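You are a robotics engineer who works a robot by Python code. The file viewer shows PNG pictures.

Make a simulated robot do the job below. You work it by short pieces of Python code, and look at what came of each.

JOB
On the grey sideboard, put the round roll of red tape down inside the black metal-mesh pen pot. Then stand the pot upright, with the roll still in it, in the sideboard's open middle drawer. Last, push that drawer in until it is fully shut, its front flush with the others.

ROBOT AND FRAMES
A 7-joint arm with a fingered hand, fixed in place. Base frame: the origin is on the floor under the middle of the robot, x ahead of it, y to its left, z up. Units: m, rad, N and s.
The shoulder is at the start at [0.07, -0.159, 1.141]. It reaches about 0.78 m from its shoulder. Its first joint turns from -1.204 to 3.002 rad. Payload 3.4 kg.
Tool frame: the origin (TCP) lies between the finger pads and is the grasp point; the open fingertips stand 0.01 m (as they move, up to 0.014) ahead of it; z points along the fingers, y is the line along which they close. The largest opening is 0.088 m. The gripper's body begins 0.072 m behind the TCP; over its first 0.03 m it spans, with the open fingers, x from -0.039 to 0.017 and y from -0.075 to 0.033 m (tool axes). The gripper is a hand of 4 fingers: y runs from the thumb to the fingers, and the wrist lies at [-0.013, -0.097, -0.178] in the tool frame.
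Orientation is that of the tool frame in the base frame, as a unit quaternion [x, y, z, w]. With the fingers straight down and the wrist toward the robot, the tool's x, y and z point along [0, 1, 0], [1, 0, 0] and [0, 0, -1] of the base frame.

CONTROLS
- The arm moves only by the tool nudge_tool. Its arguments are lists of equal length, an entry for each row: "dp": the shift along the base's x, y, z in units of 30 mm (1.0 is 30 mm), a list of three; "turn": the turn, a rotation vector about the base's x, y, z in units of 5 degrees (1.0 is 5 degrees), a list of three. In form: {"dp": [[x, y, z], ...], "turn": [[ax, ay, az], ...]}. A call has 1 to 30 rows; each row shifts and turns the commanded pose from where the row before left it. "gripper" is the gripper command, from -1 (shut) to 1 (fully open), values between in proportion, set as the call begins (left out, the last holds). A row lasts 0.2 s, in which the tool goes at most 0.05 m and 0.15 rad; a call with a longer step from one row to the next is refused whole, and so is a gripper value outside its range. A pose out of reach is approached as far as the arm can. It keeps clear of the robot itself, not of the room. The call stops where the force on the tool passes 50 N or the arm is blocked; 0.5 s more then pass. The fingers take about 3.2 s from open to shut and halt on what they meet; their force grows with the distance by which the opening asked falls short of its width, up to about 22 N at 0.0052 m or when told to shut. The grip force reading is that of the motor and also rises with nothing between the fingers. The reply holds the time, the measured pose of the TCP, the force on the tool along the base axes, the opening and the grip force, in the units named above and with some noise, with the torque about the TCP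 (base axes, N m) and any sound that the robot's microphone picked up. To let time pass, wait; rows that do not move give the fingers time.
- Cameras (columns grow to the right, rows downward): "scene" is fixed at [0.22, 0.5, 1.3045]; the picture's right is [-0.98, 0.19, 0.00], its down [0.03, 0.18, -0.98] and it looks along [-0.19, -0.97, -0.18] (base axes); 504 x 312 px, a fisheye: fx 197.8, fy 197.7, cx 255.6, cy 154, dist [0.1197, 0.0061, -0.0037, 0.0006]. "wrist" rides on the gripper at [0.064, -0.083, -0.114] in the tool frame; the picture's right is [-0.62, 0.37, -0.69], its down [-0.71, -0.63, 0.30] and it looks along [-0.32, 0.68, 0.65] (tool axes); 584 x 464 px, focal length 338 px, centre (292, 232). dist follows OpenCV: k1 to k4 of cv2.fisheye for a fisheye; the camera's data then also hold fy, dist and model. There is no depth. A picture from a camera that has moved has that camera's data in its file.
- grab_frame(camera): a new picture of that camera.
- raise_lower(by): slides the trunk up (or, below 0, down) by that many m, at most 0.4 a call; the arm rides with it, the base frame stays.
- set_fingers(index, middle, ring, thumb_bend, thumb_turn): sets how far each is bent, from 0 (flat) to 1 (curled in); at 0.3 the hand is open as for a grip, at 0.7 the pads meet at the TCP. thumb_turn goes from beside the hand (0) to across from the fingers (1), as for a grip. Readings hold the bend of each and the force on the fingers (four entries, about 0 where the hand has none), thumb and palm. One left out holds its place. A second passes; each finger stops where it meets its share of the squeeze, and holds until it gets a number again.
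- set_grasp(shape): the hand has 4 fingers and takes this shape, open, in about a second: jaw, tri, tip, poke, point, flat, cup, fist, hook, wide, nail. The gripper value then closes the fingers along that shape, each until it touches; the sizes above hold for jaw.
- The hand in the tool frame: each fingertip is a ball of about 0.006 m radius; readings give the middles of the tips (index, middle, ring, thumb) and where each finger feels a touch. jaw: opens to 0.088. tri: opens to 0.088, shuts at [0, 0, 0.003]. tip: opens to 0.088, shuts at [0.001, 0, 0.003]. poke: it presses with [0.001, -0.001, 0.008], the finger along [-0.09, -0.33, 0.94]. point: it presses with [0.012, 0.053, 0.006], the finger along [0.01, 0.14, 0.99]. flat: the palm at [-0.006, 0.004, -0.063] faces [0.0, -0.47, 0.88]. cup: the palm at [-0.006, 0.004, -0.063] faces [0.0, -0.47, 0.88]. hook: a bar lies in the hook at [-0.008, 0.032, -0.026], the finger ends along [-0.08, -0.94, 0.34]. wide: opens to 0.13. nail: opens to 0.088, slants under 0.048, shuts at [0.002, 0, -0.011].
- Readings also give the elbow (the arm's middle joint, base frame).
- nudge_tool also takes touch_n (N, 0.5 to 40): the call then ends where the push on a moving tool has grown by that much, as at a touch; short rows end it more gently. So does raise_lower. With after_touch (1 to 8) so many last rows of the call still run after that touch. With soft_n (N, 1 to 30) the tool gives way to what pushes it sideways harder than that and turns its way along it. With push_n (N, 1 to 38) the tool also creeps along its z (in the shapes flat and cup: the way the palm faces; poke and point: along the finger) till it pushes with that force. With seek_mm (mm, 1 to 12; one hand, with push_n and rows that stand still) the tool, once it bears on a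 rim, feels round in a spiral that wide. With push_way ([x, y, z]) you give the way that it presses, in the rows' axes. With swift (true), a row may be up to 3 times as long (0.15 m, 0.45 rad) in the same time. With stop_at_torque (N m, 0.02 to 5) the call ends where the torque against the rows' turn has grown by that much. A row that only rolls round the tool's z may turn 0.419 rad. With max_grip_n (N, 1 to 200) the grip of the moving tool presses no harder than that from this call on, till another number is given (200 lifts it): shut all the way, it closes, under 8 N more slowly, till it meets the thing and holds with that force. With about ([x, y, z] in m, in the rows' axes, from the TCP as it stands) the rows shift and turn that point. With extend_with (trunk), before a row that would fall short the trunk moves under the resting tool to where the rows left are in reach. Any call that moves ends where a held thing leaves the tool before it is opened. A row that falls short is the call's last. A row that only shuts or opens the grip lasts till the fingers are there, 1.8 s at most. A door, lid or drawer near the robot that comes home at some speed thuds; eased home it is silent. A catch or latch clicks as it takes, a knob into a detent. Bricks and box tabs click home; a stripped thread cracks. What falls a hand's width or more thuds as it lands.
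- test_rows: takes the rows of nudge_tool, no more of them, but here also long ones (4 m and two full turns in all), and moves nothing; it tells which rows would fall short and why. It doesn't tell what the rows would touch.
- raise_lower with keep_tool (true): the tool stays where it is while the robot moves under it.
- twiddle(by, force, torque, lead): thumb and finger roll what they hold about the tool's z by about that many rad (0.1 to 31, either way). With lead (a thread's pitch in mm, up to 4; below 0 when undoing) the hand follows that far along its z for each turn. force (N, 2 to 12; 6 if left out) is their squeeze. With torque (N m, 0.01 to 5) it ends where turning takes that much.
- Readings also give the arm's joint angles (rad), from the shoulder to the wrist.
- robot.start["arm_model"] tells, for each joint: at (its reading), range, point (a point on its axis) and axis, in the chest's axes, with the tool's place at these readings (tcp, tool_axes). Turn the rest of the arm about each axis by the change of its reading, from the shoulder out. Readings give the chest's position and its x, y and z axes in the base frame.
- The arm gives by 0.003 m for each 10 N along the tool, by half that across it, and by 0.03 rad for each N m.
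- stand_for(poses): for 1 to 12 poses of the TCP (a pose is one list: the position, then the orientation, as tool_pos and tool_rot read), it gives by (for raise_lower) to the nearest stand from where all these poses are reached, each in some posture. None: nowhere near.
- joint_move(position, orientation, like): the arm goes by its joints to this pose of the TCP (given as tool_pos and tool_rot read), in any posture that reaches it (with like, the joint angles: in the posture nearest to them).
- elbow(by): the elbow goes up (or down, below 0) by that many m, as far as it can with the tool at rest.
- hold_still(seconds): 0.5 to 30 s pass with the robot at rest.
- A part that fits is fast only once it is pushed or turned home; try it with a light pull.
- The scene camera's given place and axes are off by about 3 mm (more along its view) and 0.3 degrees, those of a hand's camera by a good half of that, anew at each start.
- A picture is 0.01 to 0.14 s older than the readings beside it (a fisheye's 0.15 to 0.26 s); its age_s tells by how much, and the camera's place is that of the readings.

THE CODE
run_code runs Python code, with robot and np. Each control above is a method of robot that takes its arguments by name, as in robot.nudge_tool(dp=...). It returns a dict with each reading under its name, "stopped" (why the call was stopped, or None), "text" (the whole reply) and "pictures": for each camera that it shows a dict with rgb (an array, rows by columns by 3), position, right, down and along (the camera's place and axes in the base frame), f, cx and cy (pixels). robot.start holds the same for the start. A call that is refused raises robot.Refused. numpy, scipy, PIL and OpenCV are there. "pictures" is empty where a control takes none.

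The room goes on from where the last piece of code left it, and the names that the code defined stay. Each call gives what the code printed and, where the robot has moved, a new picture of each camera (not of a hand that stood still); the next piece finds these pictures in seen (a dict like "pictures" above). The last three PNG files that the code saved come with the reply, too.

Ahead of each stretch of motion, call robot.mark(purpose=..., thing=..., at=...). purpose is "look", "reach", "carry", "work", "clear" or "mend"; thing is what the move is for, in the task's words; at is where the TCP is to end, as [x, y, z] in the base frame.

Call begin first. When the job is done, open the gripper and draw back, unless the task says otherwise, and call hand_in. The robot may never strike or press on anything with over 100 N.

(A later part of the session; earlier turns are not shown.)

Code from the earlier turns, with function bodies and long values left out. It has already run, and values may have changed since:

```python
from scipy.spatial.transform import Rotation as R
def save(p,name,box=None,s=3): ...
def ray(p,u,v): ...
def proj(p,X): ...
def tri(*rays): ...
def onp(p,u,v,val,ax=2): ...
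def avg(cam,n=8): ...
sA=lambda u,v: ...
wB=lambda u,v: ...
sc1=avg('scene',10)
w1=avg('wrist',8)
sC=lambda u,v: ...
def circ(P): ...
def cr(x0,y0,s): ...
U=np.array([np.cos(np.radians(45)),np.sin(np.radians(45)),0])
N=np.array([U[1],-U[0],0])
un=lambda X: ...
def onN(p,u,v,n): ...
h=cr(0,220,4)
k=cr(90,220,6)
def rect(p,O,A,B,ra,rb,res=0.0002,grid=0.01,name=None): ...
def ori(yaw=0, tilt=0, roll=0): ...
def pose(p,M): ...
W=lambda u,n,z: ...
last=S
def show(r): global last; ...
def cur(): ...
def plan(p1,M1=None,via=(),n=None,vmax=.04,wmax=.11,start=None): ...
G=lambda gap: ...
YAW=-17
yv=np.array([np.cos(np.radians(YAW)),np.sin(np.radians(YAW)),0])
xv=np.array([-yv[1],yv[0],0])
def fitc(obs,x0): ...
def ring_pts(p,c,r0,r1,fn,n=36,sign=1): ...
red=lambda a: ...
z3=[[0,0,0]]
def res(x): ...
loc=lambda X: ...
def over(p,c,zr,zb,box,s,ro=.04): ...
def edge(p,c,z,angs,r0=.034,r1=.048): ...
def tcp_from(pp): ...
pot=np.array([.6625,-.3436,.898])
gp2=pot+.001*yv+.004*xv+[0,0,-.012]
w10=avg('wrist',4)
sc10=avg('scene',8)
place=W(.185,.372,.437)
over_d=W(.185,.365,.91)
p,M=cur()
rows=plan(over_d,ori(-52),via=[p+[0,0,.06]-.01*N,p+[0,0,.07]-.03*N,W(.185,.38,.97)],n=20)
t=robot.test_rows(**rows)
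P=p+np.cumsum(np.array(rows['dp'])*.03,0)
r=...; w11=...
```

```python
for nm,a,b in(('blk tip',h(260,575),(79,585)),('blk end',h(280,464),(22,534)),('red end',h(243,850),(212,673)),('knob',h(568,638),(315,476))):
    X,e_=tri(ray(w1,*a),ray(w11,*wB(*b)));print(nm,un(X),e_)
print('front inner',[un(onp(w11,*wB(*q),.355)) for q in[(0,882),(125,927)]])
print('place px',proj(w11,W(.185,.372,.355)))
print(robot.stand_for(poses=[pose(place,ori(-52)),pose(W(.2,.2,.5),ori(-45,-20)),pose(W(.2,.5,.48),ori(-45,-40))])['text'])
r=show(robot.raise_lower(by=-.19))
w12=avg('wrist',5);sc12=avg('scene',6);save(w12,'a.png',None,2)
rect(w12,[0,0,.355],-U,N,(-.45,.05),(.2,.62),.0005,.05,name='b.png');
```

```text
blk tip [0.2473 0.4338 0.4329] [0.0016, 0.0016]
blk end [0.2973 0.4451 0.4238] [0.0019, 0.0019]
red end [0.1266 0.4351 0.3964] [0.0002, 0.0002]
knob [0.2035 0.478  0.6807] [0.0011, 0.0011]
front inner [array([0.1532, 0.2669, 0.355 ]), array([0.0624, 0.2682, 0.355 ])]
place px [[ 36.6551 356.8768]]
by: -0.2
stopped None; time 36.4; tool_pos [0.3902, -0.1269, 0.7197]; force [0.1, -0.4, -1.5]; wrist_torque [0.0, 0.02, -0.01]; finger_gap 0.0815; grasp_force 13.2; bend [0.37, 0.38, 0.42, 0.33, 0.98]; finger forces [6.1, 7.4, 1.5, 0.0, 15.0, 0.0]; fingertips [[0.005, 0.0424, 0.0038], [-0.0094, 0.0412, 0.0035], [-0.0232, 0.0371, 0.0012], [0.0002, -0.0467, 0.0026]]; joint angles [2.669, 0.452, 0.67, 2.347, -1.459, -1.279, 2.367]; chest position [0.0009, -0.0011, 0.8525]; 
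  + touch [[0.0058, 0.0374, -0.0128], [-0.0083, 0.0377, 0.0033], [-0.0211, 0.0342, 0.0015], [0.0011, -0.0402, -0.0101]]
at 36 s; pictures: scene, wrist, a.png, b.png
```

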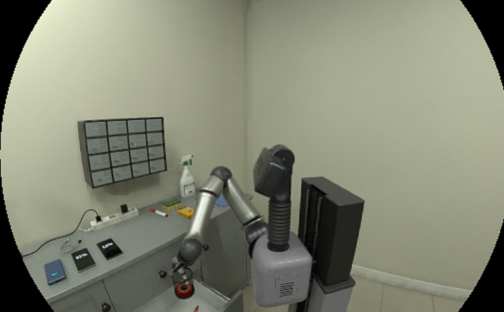

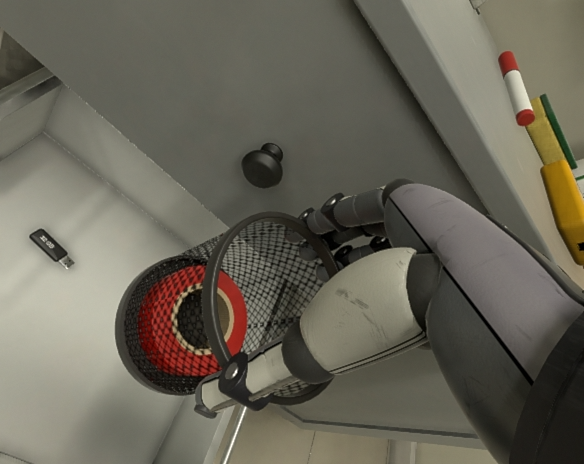

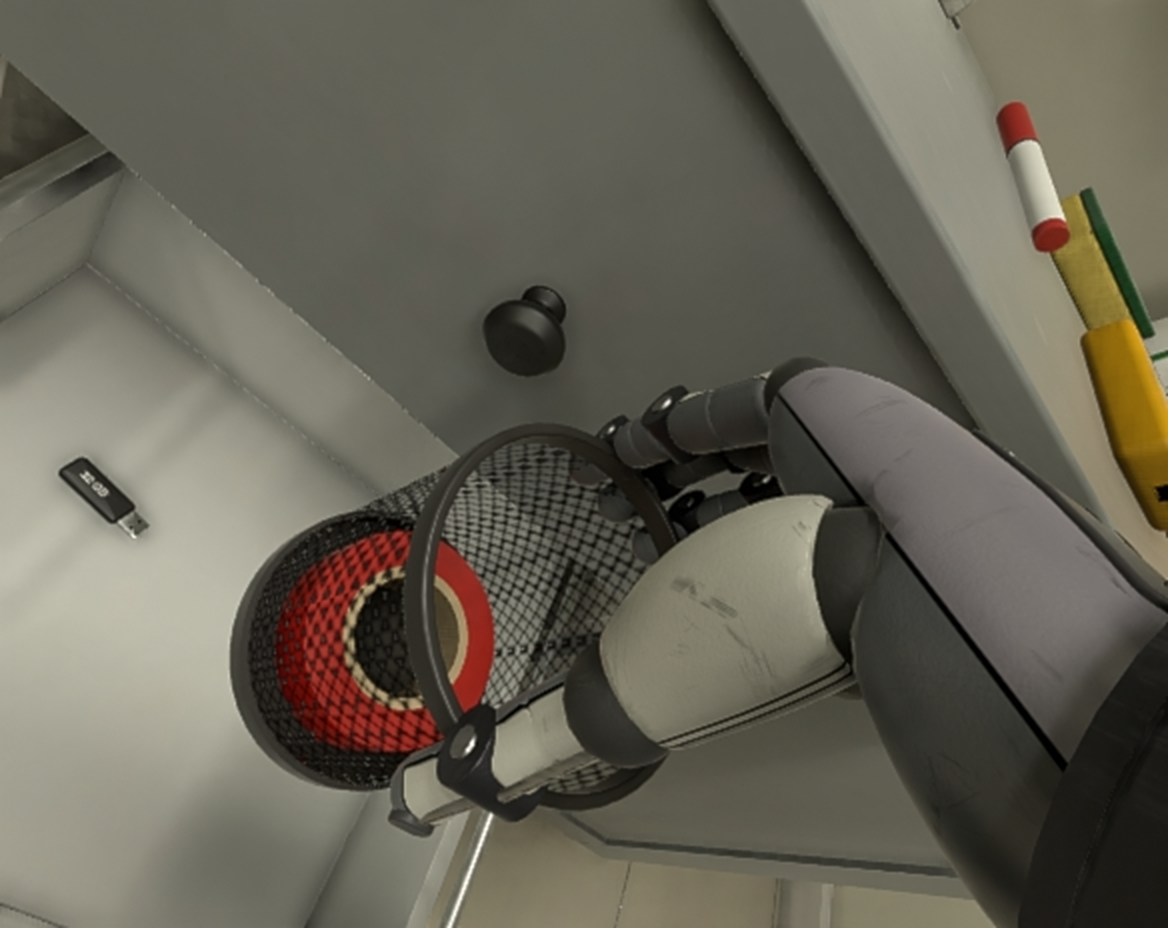

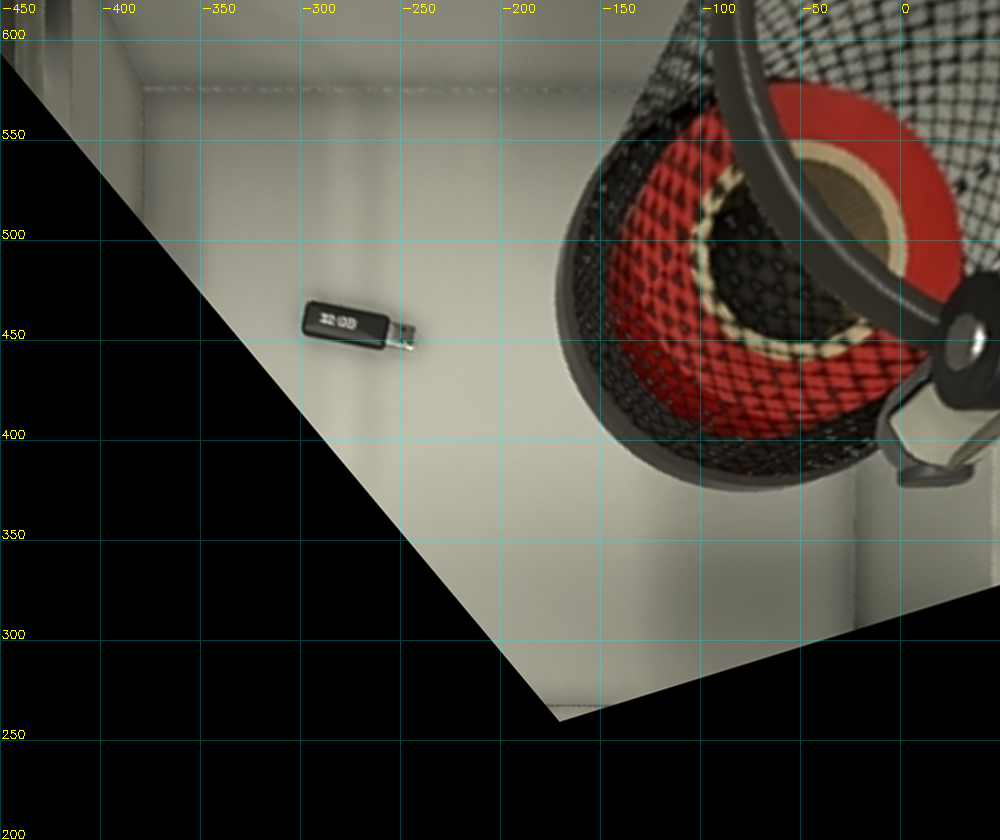

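```python
for nm,a,b in(('blk tip',(143,533),(79,585)),('blk end',(70,464),(22,534)),('corner',(87,263),(38,372)),('knob',(524,338),(315,476))):
    X,e_=tri(ray(w12,*wB(*a)),ray(w11,*wB(*b)));print(nm,un(X),e_)
print('red tip',un(tri(ray(sc1,*k(648,517)),ray(w1,*h(305,942)))[0]))
print('scene corner',[un(onp(sc1,*k(615,430),z)) for z in(.34,.355,.37)])
print('top drawer lower edge',[un(onN(w12,*wB(*q),.512)) for q in[(5,58),(450,450)]],[un(onN(w11,*wB(*q),.512)) for q in[(5,312),(305,532)]])
p,M=cur()
print(robot.test_rows(**plan(place,ori(-52)))['text'])
def potfit(pp):
    p,M=tcp_from(pp)
    c=p+M@[-.004,-.002,.083]
    d=c[:2]-pp['position'][:2];a0=np.degrees(np.arctan2(d[1],d[0]))
    pts=edge(pp,c,c[2],a0+180+np.arange(-60,80,12),.033,.05)
    cc_,r_,e_=circ([onp(pp,*q,c[2]) for q in pts]);return M.T@(np.r_[cc_,c[2]]-p),r_,e_
for pp in(w10,w11,w12):print(potfit(pp))
```

```text
blk tip [0.2431 0.4524 0.3509] [0.0013, 0.0013]
blk end [0.2995 0.4658 0.3427] [0.0008, 0.0008]
corner [0.3806 0.5793 0.3496] [0.0009, 0.0009]
knob [0.1987 0.4892 0.659 ] [0.0003, 0.0003]
red tip [0.069  0.4716 0.347 ]
scene corner [array([0.0161, 0.579 , 0.34  ]), array([0.0238, 0.5669, 0.355 ]), array([0.0314, 0.5548, 0.37  ])]
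top drawer lower edge [array([0.405, 0.512, 0.546]), array([0.1624, 0.512 , 0.5438])] [array([0.3805, 0.512 , 0.5481]), array([0.1616, 0.512 , 0.5434])]
every row is in reach
fingertips at the last pose, as now bent (base frame): [[0.424, -0.162, 0.432], [0.412, -0.17, 0.433], [0.398, -0.176, 0.435], [0.365, -0.095, 0.434]]
(array([ 0.001 , -0.0042,  0.083 ]), np.float64(0.0364), 0.00162)
(array([-0.0024, -0.0017,  0.083 ]), np.float64(0.0399), 0.00014)
(array([-0.0006, -0.0012,  0.083 ]), np.float64(0.0401), 0.0003)
at 36 s; pictures: scene, wrist
```

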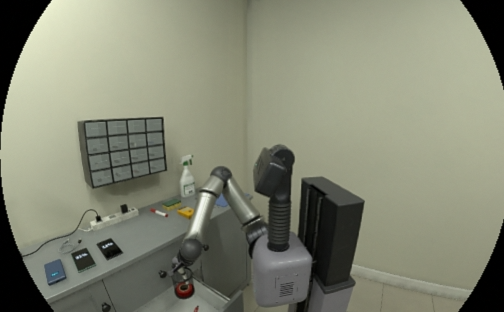

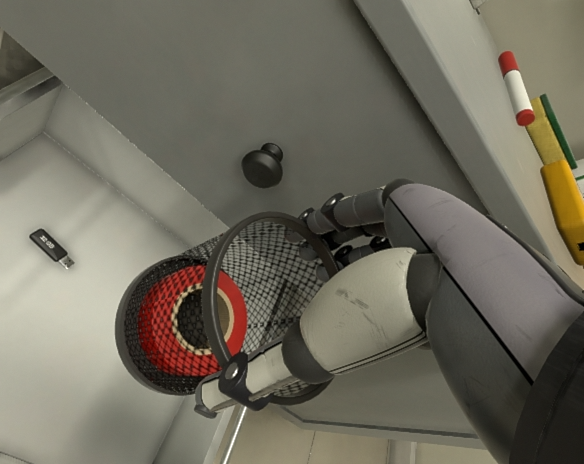

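```python
place=W(.185,.392,.43)
robot.mark(purpose='carry',thing='pen pot with the roll into the middle drawer',at=place.tolist())
r=show(robot.nudge_tool(**plan(place+[0,0,.028],ori(-52),via=[place+[0,0,.17]],n=13)))
print(un(np.array(r['elbow'])))
if not r['stopped']:
    r=show(robot.nudge_tool(dp=[[0,0,-.003/.03]]*14,turn=z3*14,touch_n=2.0))
w13=avg('wrist',4);save(w13,'a.png',None,2)
```

```text
stopped None; time 39.3; tool_pos [0.4082, -0.1455, 0.4561]; force [0.0, -0.9, -1.3]; wrist_torque [0.0, -0.04, 0.01]; finger_gap 0.0815; grasp_force 14.3; bend [0.37, 0.38, 0.42, 0.33, 0.98]; finger forces [6.0, 7.3, 1.4, 0.0, 15.0, 0.1]; fingertips [[0.005, 0.0424, 0.0038], [-0.0094, 0.0412, 0.0035], [-0.0232, 0.0371, 0.0012], [0.0002, -0.0467, 0.0026]]; joint angles [1.847, 0.176, 0.393, 2.009, -2.131, -1.073, 2.946]; chest position [0.0014, -0.001, 0.8528]; 
  + touch [[0.0059, 0.0363, -0.0118], [-0.0088, 0.0384, 0.003], [-0.021, 0.0329, 0.0008], [0.0011, -0.0398, -0.01]]
  + joints allow a turn about the tool's z of [1.047, -0.698]
[0.1051 0.3825 0.9036]
stopped stopped in row 12: the force on the tool changed by as much as was asked; the commanded pose now lies on the row's line, as far along as the tool got; time 42.3; tool_pos [0.4068, -0.1463, 0.4282]; force [0.4, -0.5, 0.1]; wrist_torque [0.01, 0.05, 0.0]; finger_gap 0.0818; grasp_force 14.4; bend [0.37, 0.38, 0.42, 0.33, 0.98]; finger forces [5.2, 7.2, 1.8, 0.0, 14.3, 0.0]; fingertips [[0.005, 0.0424, 0.0038], [-0.0104, 0.0406, 0.0047], [-0.0232, 0.0371, 0.0012], [0.0002, -0.0467, 0.0026]]; joint angles [1.733, 0.22, 0.428, 1.936, -2.196, -1.114, 2.93]; chest position [-0.0003, -0.0022, 0.8487]; 
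  + touch [[0.0064, 0.0365, -0.0105], [-0.0101, 0.0379, 0.0044], [-0.0208, 0.0338, 0.0013], [0.001, -0.0404, -0.0108]]
  + joints allow a turn about the tool's z of [1.047, -0.698]
  + stopped in row 12 the force on the tool changed by as much as was asked; the commanded pose now lies on the row's line, as far along as the tool got
at 42 s; pictures: scene, wrist, a.png
```

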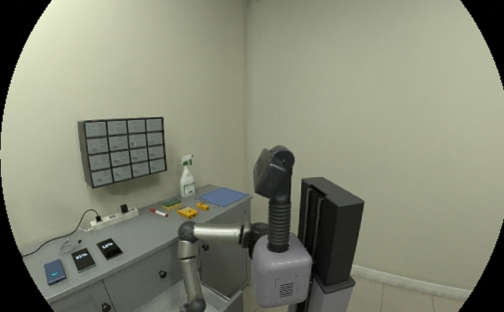

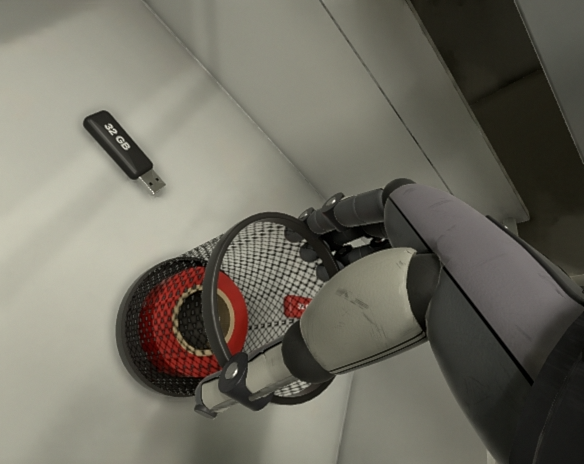

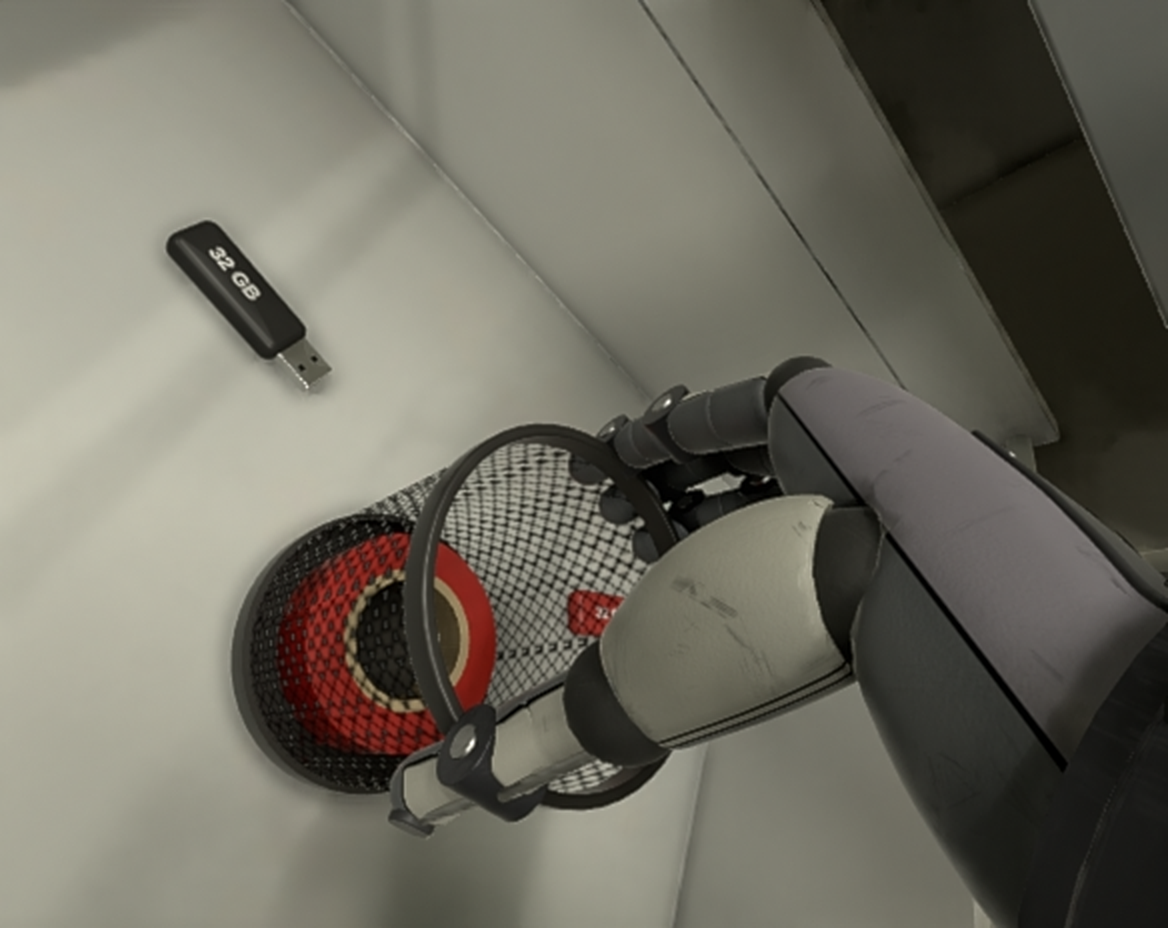

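```python
p,M=cur()
robot.mark(purpose='clear',thing='pen pot',at=(p+[0,0,.13]).tolist())
show(robot.nudge_tool(dp=z3,turn=z3,gripper=.6))
if max(last['finger forces'])<1:
    r=show(robot.raise_lower(by=.13))
    print(un(np.array(r['elbow'])))
    w14=avg('wrist',4);sc14=avg('scene',8);save(w14,'a.png',None,2);save(sc14,'b.png',(120,230,300,312),7)
    def cat(*rs): return dict(dp=sum([x['dp'] for x in rs],[]),turn=sum([x['turn'] for x in rs],[]))
    p,M=cur()
    for u_ in(.2,.15):
      for yaw,tilt in((-45,-35),(-45,-20),(-30,-30),(-20,-35),(0,-30)):
        a_=W(u_,.2,.495);Ma=ori(yaw,tilt)
        r1=plan(a_,Ma,via=[p+[0,0,.07],W(u_,.14,.68)],n=14)
        r2=plan(W(u_,.505,.495),Ma,start=(a_,Ma),n=10)
        print(u_,yaw,tilt,robot.test_rows(**cat(r1,r2))['text'].split('fingertips')[0])
```

```text
stopped None; time 43.5; tool_pos [0.4067, -0.1463, 0.4283]; force [-0.6, -0.6, 0.2]; wrist_torque [0.02, -0.03, 0.01]; finger_gap 0.1035; grasp_force 0.1; bend [0.25, 0.25, 0.24, 0.04, 0.98]; finger forces [0.0, 0.1, 0.0, 0.0, 0.0, 0.1]; fingertips [[0.0055, 0.0577, -0.0026], [-0.0101, 0.0585, -0.0017], [-0.0233, 0.0578, -0.0047], [0.0007, -0.0578, -0.0033]]; joint angles [1.733, 0.218, 0.428, 1.936, -2.196, -1.115, 2.932]; chest position [-0.0003, -0.0022, 0.8488]; 
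  + mean force [0.06, -0.07, -0.09]
  + joints allow a turn about the tool's z of [1.047, -0.698]
stopped None; time 45.7; tool_pos [0.4069, -0.1464, 0.5572]; force [-0.3, -0.1, -0.3]; wrist_torque [-0.01, 0.0, 0.01]; finger_gap 0.1037; grasp_force 0.1; bend [0.25, 0.25, 0.24, 0.02, 0.98]; finger forces [0.0, 0.0, 0.0, 0.1, 0.0, 0.0]; fingertips [[0.0055, 0.0577, -0.0026], [-0.0101, 0.0585, -0.0017], [-0.0233, 0.0578, -0.0047], [0.0007, -0.0578, -0.0033]]; joint angles [1.737, 0.218, 0.426, 1.939, -2.194, -1.115, 2.932]; chest position [0.001, -0.0008, 0.9781]; 
[0.0977 0.3905 0.999 ]
0.2 -45 -35 would fall short: row 7, 8, 9, 10 (row 7: joint 6, 7 at its end (1 is at the shoulder); short by 0.013 m and 0.035 rad; another posture of the arm reaches the last pose; with extend_with the robot looks for a place from which the rows are in reach)

0.2 -45 -20 would fall short: row 9, 10 (row 9: joint 6, 7 at its end (1 is at the shoulder); short by 0.027 m and 0.035 rad; another posture of the arm reaches the last pose; with extend_with the robot looks for a place from which the rows are in reach)

0.2 -30 -30 would fall short: row 8, 9, 10 (row 8: joint 6, 7 at its end (1 is at the shoulder); short by 0.013 m and 0.035 rad; another posture of the arm reaches the last pose; with extend_with the robot looks for a place from which the rows are in reach)

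0.2 -20 -35 would fall short: row 8, 9, 10 (row 8: joint 6, 7 at its end (1 is at the shoulder); short by 0.017 m and 0.052 rad; another posture of the arm reaches the last pose; with extend_with the robot looks for a place from which the rows are in reach)

0.2 0 -30 would fall short: row 17, 18, 19, 20, 21, 22, 23 (row 17: joint 5, 7 at its end (1 is at the shoulder); short by 0.041 m and 0.017 rad; another posture of the arm reaches the last pose; with extend_with the robot looks for a place from which the rows are in reach)

0.15 -45 -35 would fall short: row 7, 8, 9, 10, 11 (row 7: joint 6, 7 at its end (1 is at the shoulder); short by 0.026 m and 0.052 rad; another posture of the arm reaches the last pose; with extend_with the robot looks for a place from which the rows are in reach)

0.15 -45 -20 would fall short: row 8, 9, 10 (row 8: joint 6, 7 at its end (1 is at the shoulder); short by 0.024 m and 0.035 rad; another posture of the arm reaches the last pose; with extend_with the robot looks for a place from which the rows are in reach)

0.15 -30 -30 would fall short: row 7, 8, 9, 10 (row 7: joint 6, 7 at its end (1 is at the shoulder); short by 0.007 m and 0.017 rad; another posture of the arm reaches the last pose; with extend_with the robot looks for a place from which the rows are in reach)

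0.15 -20 -35 would fall short: row 7, 8, 9, 10, 11, 22 (row 7: joint 6, 7 at its end (1 is at the shoulder); short by 0.01 m and 0.017 rad; another posture of the arm reaches the last pose; with extend_with the robot looks for a place from which the rows are in reach)

0.15 0 -30 would fall short: row 8, 9, 10, 14, 16, 17, 18, 19, 20, 21, 22, 23 (row 8: joint 6, 7 at its end (1 is at the shoulder); short by 0.006 m and 0.017 rad; another posture of the arm reaches the last pose; with extend_with the robot looks for a place from which the rows are in reach)
at 46 s; pictures: scene, wrist, a.png, b.png
```

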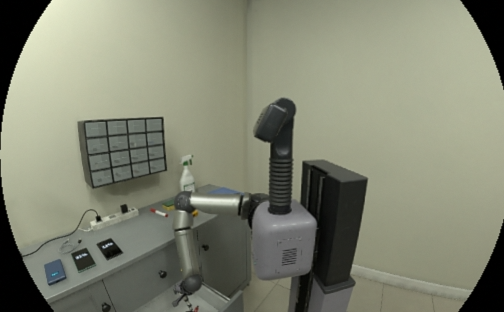

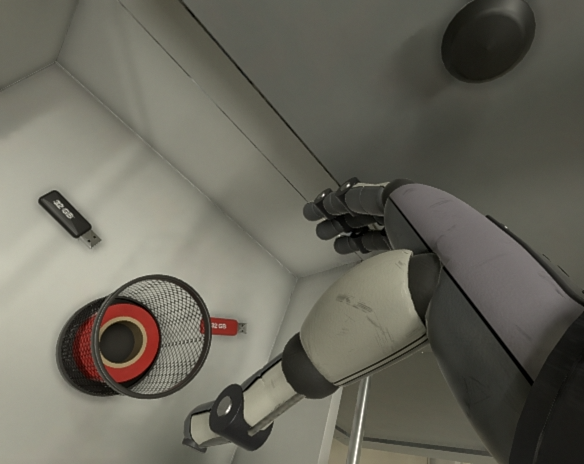

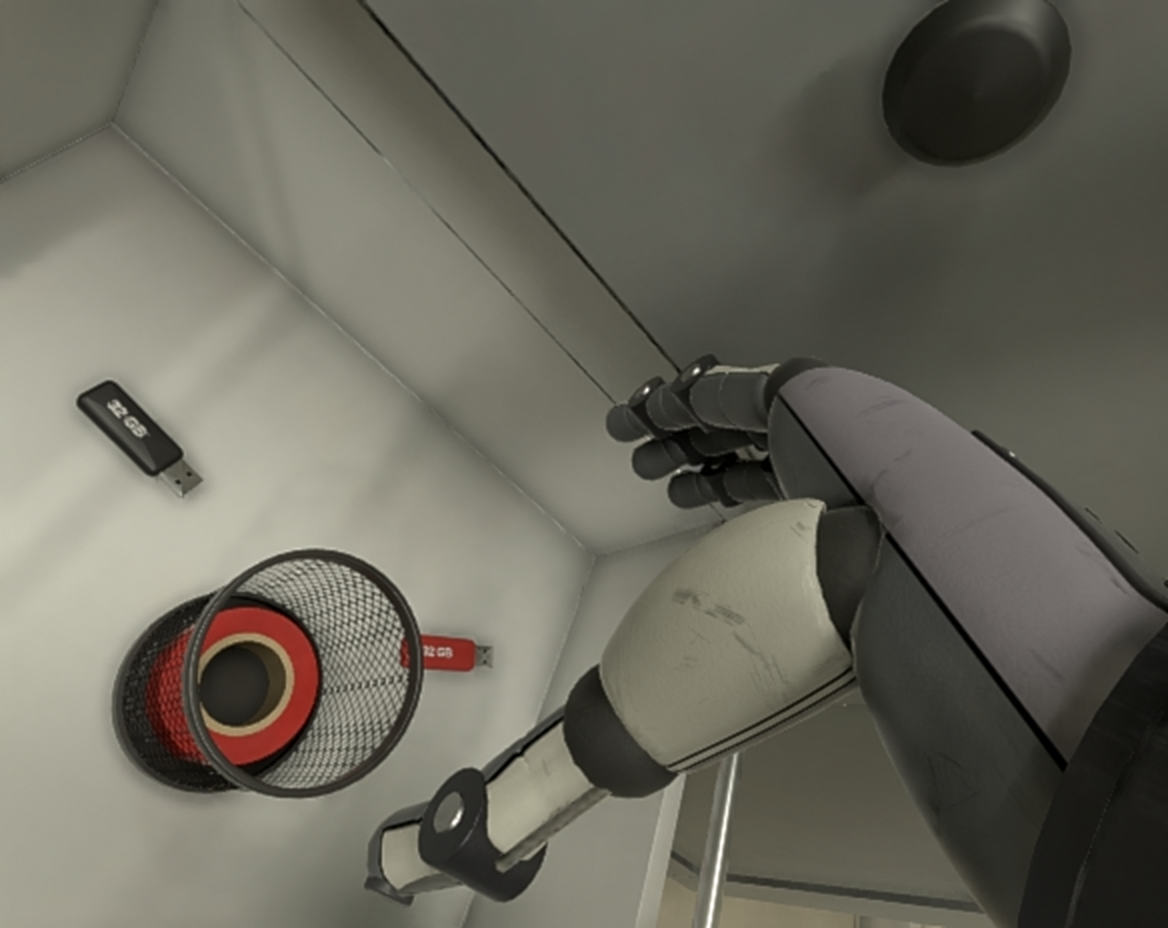

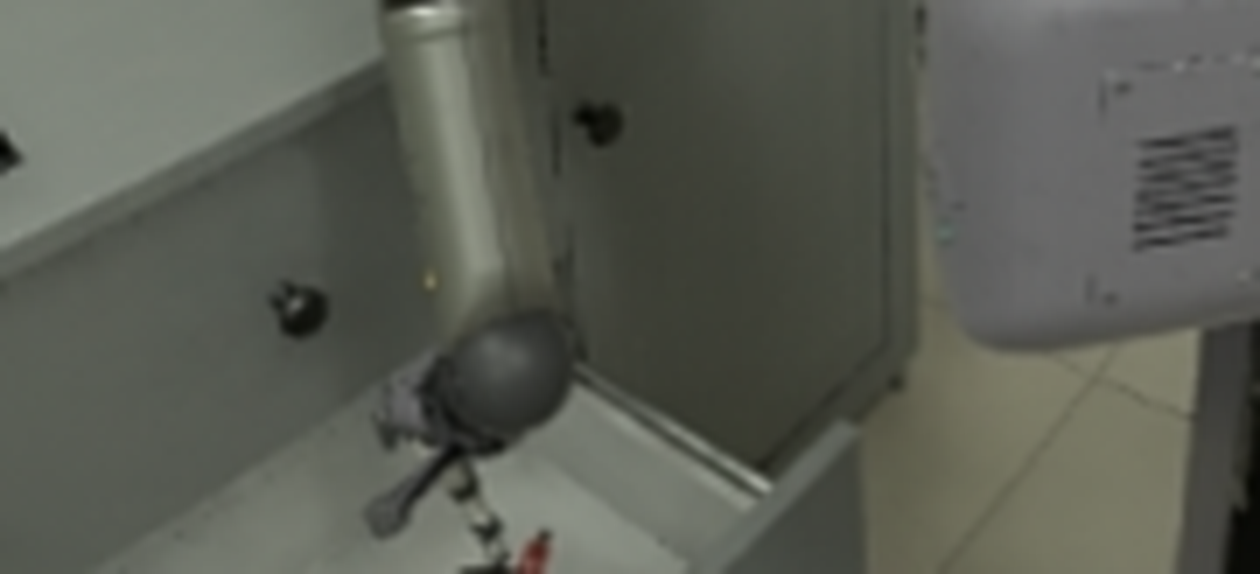

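```python
from scipy.interpolate import PchipInterpolator
def path(keys,n):
    # keys: (u,n,z,yaw,tilt)
    K=np.array(keys,float);d=np.r_[0,np.cumsum(np.linalg.norm(np.diff(K[:,:3],axis=0),axis=1))];F=PchipInterpolator(d/d[-1],K)
    v=np.minimum(1,np.minimum(np.arange(1,n+1),np.arange(n,0,-1))/3);s=np.cumsum(v)/v.sum()
    Q=F(np.clip(s,0,1));p,M=cur();dp=[];tn=[]
    for q in Q:
        p1=W(*q[:3]);M1=ori(q[3],q[4]);dp.append(((p1-p)/.03).tolist());tn.append((R.from_matrix(M1@M.T).as_rotvec()/np.radians(5)).tolist());p,M=p1,M1
    return dict(dp=dp,turn=tn),Q
p,M=cur();s0=[*un(p),-52,0]
opts={}
for u_ in(.2,.24):
  for yaw,tm,tilt,ye in((-45,-10,-30,-45),(-45,-25,-40,-45),(-35,-10,-30,-45),(-35,-25,-40,-45),(-25,-10,-30,-40),(-25,-25,-35,-40)):
    r1,Q=path([s0,[(u_+.185)/2,.32,.582,(yaw-52)/2,tm/2],[u_,.235,.578,yaw,tm],[u_,.205,.545,yaw,(tm+tilt)/2],[u_,.2,.495,yaw,tilt]],14)
    r2=plan(W(u_,.505,.495),ori(ye,-40),start=(W(*Q[-1,:3]),ori(yaw,tilt)),n=12)
    opts[u_,yaw,tm,tilt]=r1
    print(u_,yaw,tm,tilt,robot.test_rows(**cat(r1,r2))['text'].split('fingertips')[0][:150])
print('front top edge',[un(onp(sc14,*cr(120,230,7)(*q),.541)) for q in[(858,428),(842,420),(715,570),(685,570)]])
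print('fronts plane from lower edge',[un(onp(w14,*wB(*q),.5445)) for q in[(362,2),(680,368)]],[un(onp(w13,*wB(*q),.5445)) for q in[(1030,2),(1166,322)]])
```

```text
0.2 -45 -10 -30 would fall short: row 10, 11, 12 (row 10: joint 6, 7 at its end (1 is at the shoulder); short by 0.005 m and 0.017 rad; another posture of the arm rea
0.2 -45 -25 -40 would fall short: row 8, 9, 10, 11, 13 (row 8: joint 6, 7 at its end (1 is at the shoulder); short by 0.015 m and 0.052 rad; another posture of the ar
0.2 -35 -10 -30 would fall short: row 12 (row 12: joint 6, 7 at its end (1 is at the shoulder); short by 0.009 m and 0.035 rad; another posture of the arm reaches the
0.2 -35 -25 -40 would fall short: row 9, 10, 11, 12 (row 9: joint 6, 7 at its end (1 is at the shoulder); short by 0.019 m and 0.07 rad; another posture of the arm re
0.2 -25 -10 -30 every row is in reach

0.2 -25 -25 -35 would fall short: row 9, 10, 11 (row 9: joint 6, 7 at its end (1 is at the shoulder); short by 0.006 m and 0.017 rad; another posture of the arm reach
0.24 -45 -10 -30 every row is in reach

0.24 -45 -25 -40 would fall short: row 10, 13, 14 (row 10: joint 6, 7 at its end (1 is at the shoulder); short by 0.023 m and 0.07 rad; another posture of the arm reac
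0.24 -35 -10 -30 every row is in reach

0.24 -35 -25 -40 would fall short: row 11, 12, 13, 14 (row 11: joint 6, 7 at its end (1 is at the shoulder); short by 0.011 m and 0.035 rad; another posture of the arm
0.24 -25 -10 -30 every row is in reach

0.24 -25 -25 -35 every row is in reach

front top edge [array([-0.0259,  0.2371,  0.541 ]), array([-0.0253,  0.2499,  0.541 ]), array([0.1135, 0.2373, 0.541 ]), array([0.1244, 0.2514, 0.541 ])]
fronts plane from lower edge [array([0.3035, 0.5074, 0.5445]), array([0.1581, 0.5079, 0.5445])] [array([0.1207, 0.7609, 0.5445]), array([-0.0975,  0.7567,  0.5445])]
at 46 s; pictures: scene, wrist
```

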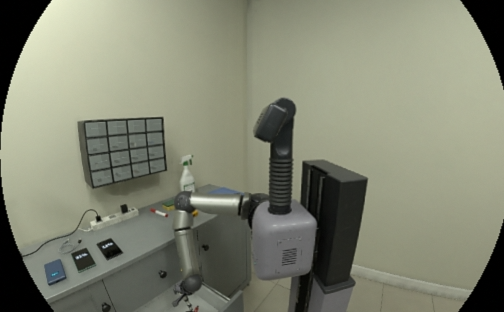

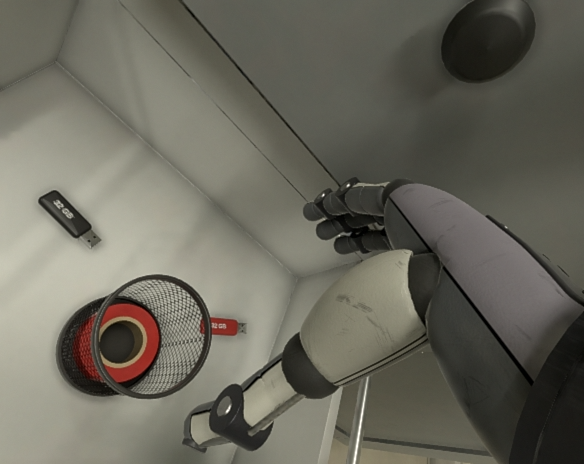

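```python
u_=.232
r1,Q=path([s0,[.21,.32,.582,-43,-5],[u_,.232,.578,-34,-10],[u_,.2,.545,-34,-20],[u_,.2,.497,-34,-30]],19)
r2=plan(W(u_,.505,.497),ori(-45,-40),start=(W(*Q[-1,:3]),ori(-34,-30)),n=11)
t=robot.test_rows(**cat(r1,r2));print(t['text'])
if t['text'].startswith('every'):
    robot.mark(purpose='reach',thing='front of the middle drawer',at=W(u_,.2,.497).tolist())
    r=show(robot.nudge_tool(**r1,gripper=-1))
    print(un(np.array(r['tool_pos'])),un(np.array(r['elbow'])))
    w15=avg('wrist',4);sc15=avg('scene',8);save(w15,'a.png',None,2);save(sc15,'b.png',(120,230,300,312),7)
```

```text
every row is in reach
fingertips at the last pose, as now bent (base frame): [[0.556, -0.22, 0.536], [0.546, -0.232, 0.535], [0.536, -0.24, 0.537], [0.49, -0.161, 0.462]]
stopped None; time 50.6; tool_pos [0.3058, 0.0236, 0.4968]; force [0.3, -0.2, 0.0]; wrist_torque [-0.01, 0.01, -0.02]; finger_gap 0.0; grasp_force 2.9; bend [0.7, 0.71, 0.71, 0.7, 1.0]; finger forces [0.0, 0.0, 0.0, 0.0, 0.1, 0.0]; fingertips [[0.0054, 0.0026, 0.0039], [-0.0098, 0.0003, 0.0034], [-0.022, 0.0034, -0.0005], [-0.0001, -0.0044, 0.0021]]; joint angles [0.995, -0.34, 0.538, 1.421, -2.412, -1.948, 2.972]; chest position [0.0012, 0.0007, 0.9796]; 
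  + joints allow a turn about the tool's z of [0.175, 0.0]
[0.2329 0.1995 0.4968] [0.1577 0.2315 0.8179]
at 51 s; pictures: scene, wrist, a.png, b.png
```

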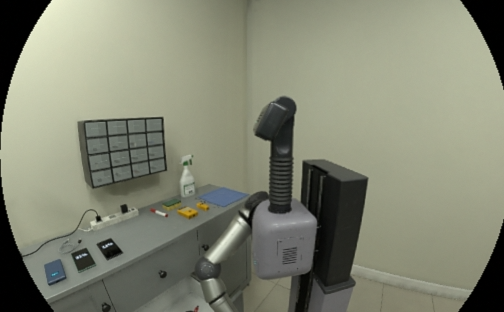

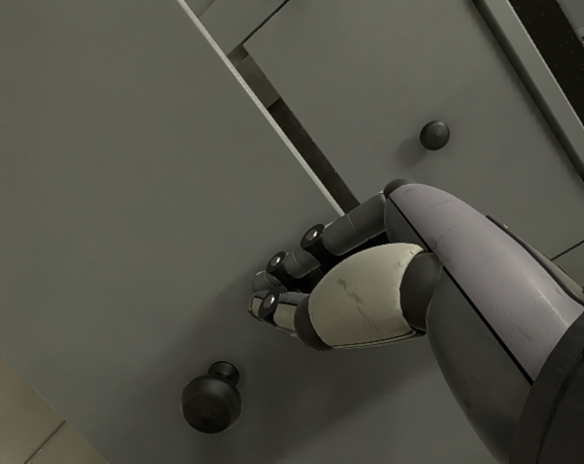

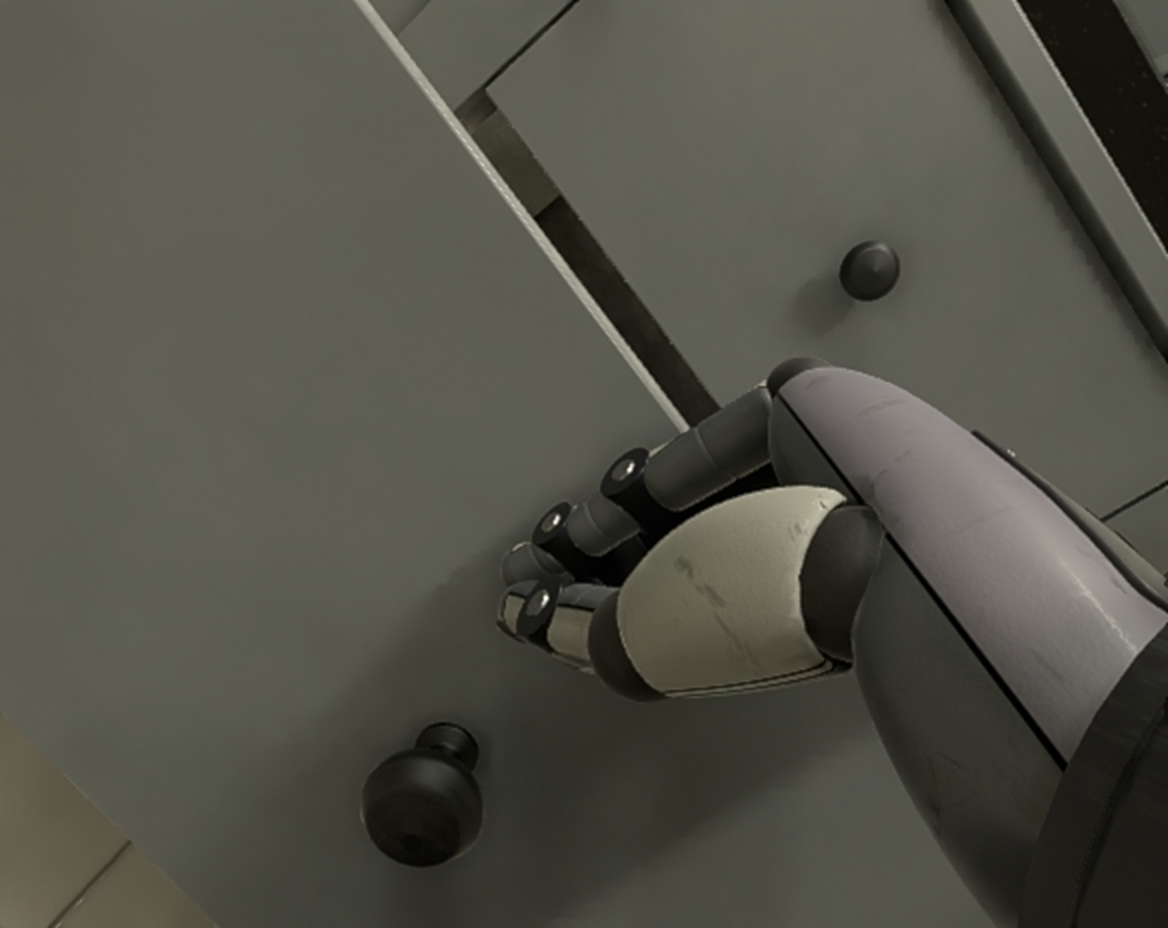

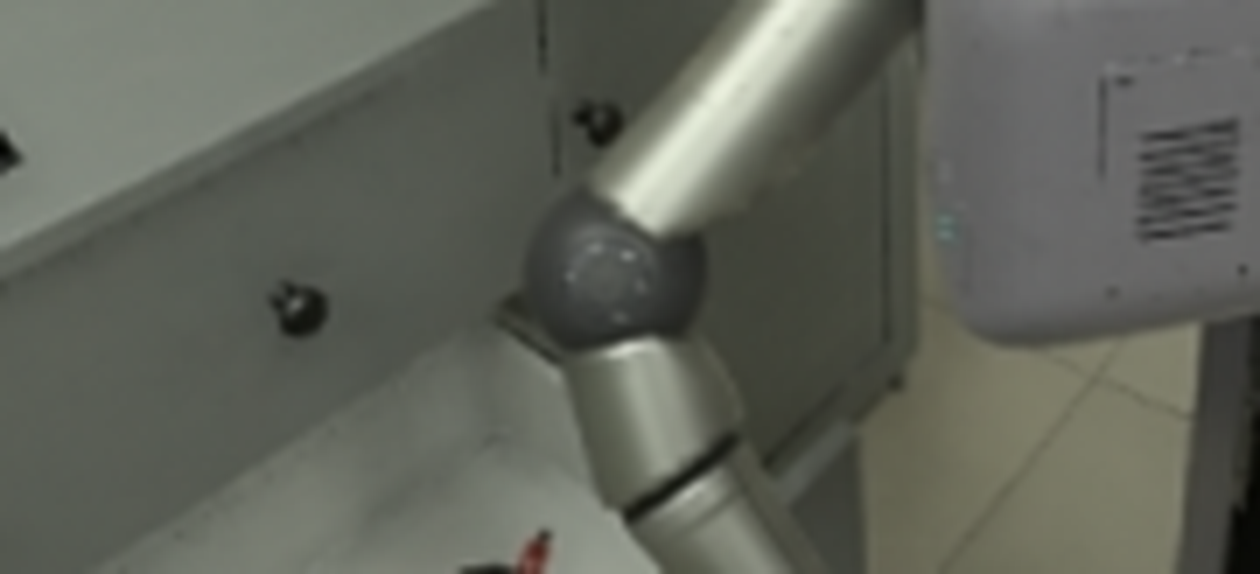

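```python
p,M=cur()
st=np.r_[[.006]*5,.009,.012,[.015]*13,.012,.008,.005]
print(len(st),un(p)[1]+st.sum())
rv=R.from_matrix(ori(-43,-35)@M.T).as_rotvec();wt=st.copy();wt[:4]=0;wt/=wt.sum()
rows=dict(dp=(st[:,None]*N/.03).tolist(),turn=(wt[:,None]*rv/np.radians(5)).tolist())
t=robot.test_rows(**cat(rows,dict(dp=[(N*.02/.03).tolist()]*2,turn=z3*2)));print(t['text'])
if t['text'].startswith('every'):
    robot.mark(purpose='work',thing='middle drawer, pushed shut',at=W(u_,.498,.497).tolist())
    r=show(robot.nudge_tool(**rows))
    print(un(np.array(r['tool_pos'])),un(np.array(r['elbow'])))
    w16=avg('wrist',4);sc16=avg('scene',8);save(w16,'a.png',None,2);save(sc16,'b.png',(120,230,300,312),7)
```

```text
23 0.4705455336508438
every row is in reach
fingertips at the last pose, as now bent (base frame): [[0.533, -0.197, 0.495], [0.522, -0.206, 0.495], [0.512, -0.216, 0.499], [0.524, -0.195, 0.492]]
stopped None; time 55.7; tool_pos [0.4972, -0.168, 0.4951]; force [-2.0, 3.1, 1.1]; wrist_torque [-0.12, -0.07, -0.02]; finger_gap 0.0; grasp_force 3.0; bend [0.7, 0.72, 0.71, 0.7, 1.0]; finger forces [0.0, 3.0, 0.0, 0.1, 0.0, 0.1]; fingertips [[0.0058, 0.003, 0.0033], [-0.0088, -0.0005, 0.0023], [-0.022, 0.0034, -0.0005], [-0.0007, -0.0043, 0.003]]; joint angles [1.227, 0.023, 0.393, 1.25, -2.492, -1.508, 2.868]; chest position [0.0014, 0.0005, 0.9791]; 
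  + touch [None, [-0.0089, 0.0325, -0.0214], None, None]
  + joints allow a turn about the tool's z of [0.873, -1.047]
[0.2328 0.4704 0.4951] [0.117  0.3404 0.8592]
at 57 s; pictures: scene, wrist, a.png, b.png
```

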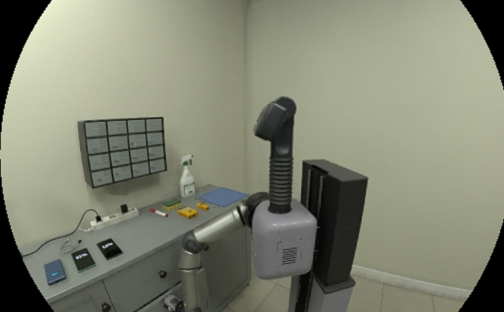

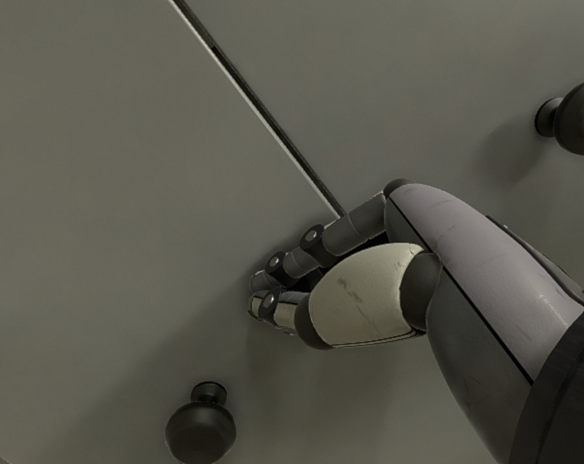

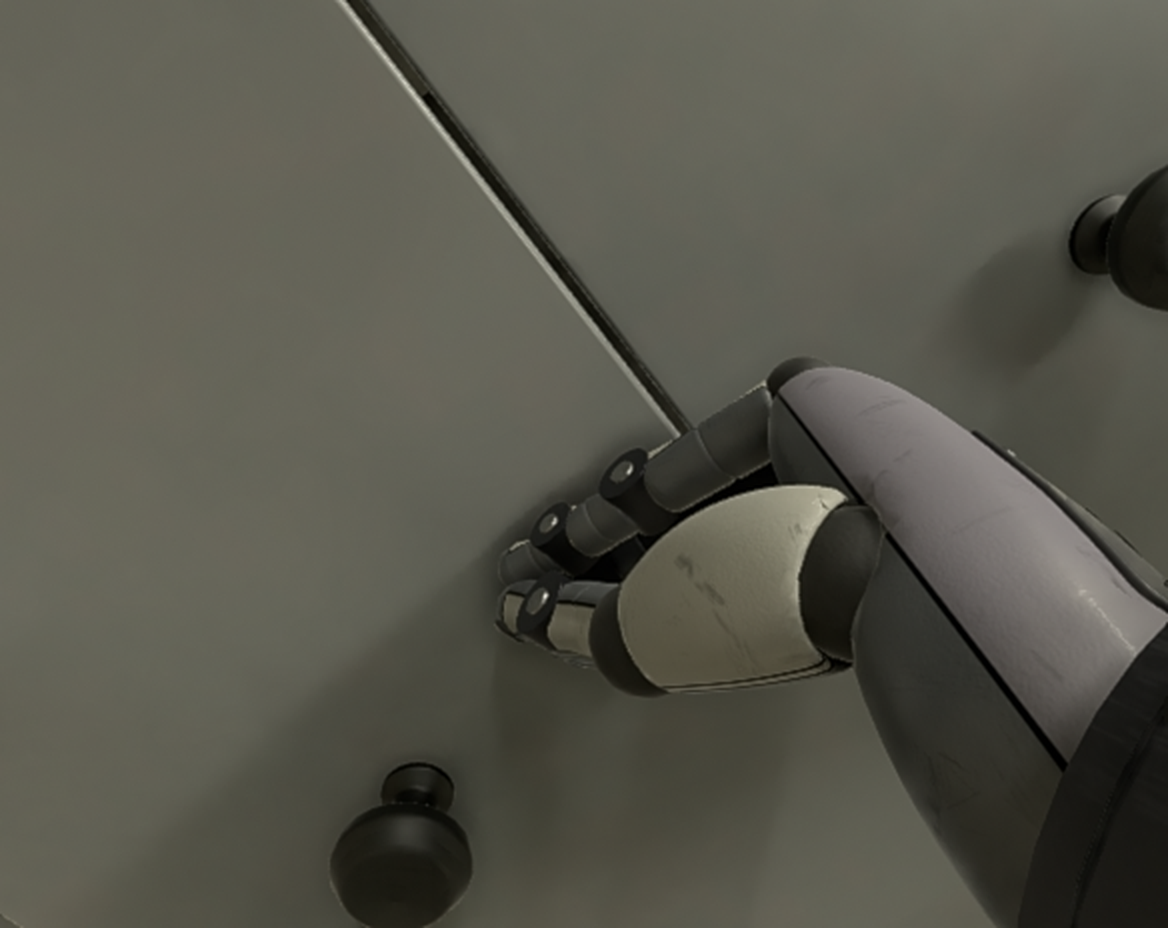

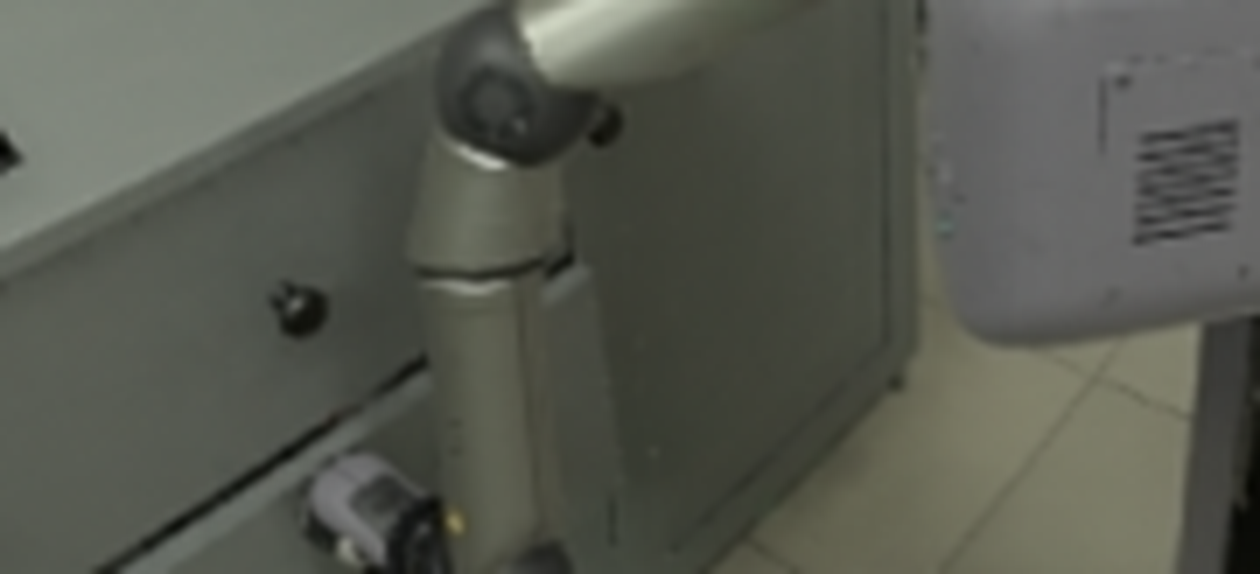

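```python
st=np.r_[[.004]*4,[.003]*2,[.002]*11]
r=show(robot.nudge_tool(dp=(st[:,None]*N/.03).tolist(),turn=z3*len(st),touch_n=8))
print(un(np.array(r['tool_pos'])),np.array(r['force'])@N)
w17=avg('wrist',4);sc17=avg('scene',8);save(w17,'a.png',None,2);save(sc17,'b.png',(120,230,300,312),7)
```

```text
stopped stopped in row 12: the force on the tool changed by as much as was asked; the commanded pose now lies on the row's line, as far along as the tool got; time 59.6; tool_pos [0.516, -0.1863, 0.4972]; force [-1.8, 2.6, -0.1]; wrist_torque [-0.09, -0.08, -0.02]; finger_gap 0.0; grasp_force 3.6; bend [0.7, 0.72, 0.71, 0.71, 1.0]; finger forces [0.0, 3.1, 0.0, 0.1, 0.0, 0.1]; fingertips [[0.0058, 0.003, 0.0033], [-0.0088, -0.0005, 0.0023], [-0.022, 0.0034, -0.0005], [0.0002, -0.0043, 0.002]]; joint angles [1.237, 0.045, 0.372, 1.201, -2.499, -1.442, 2.847]; chest position [0.0013, 0.0005, 0.9791]; 
  + touch [None, [-0.0107, 0.031, -0.0208], None, None]
  + joints allow a turn about the tool's z of [1.047, -1.047]
  + heard click
  + stopped in row 12 the force on the tool changed by as much as was asked; the commanded pose now lies on the row's line, as far along as the tool got
[0.2331 0.4966 0.4972] -3.111269837220809
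at 60 s; pictures: scene, wrist, a.png, b.png
```

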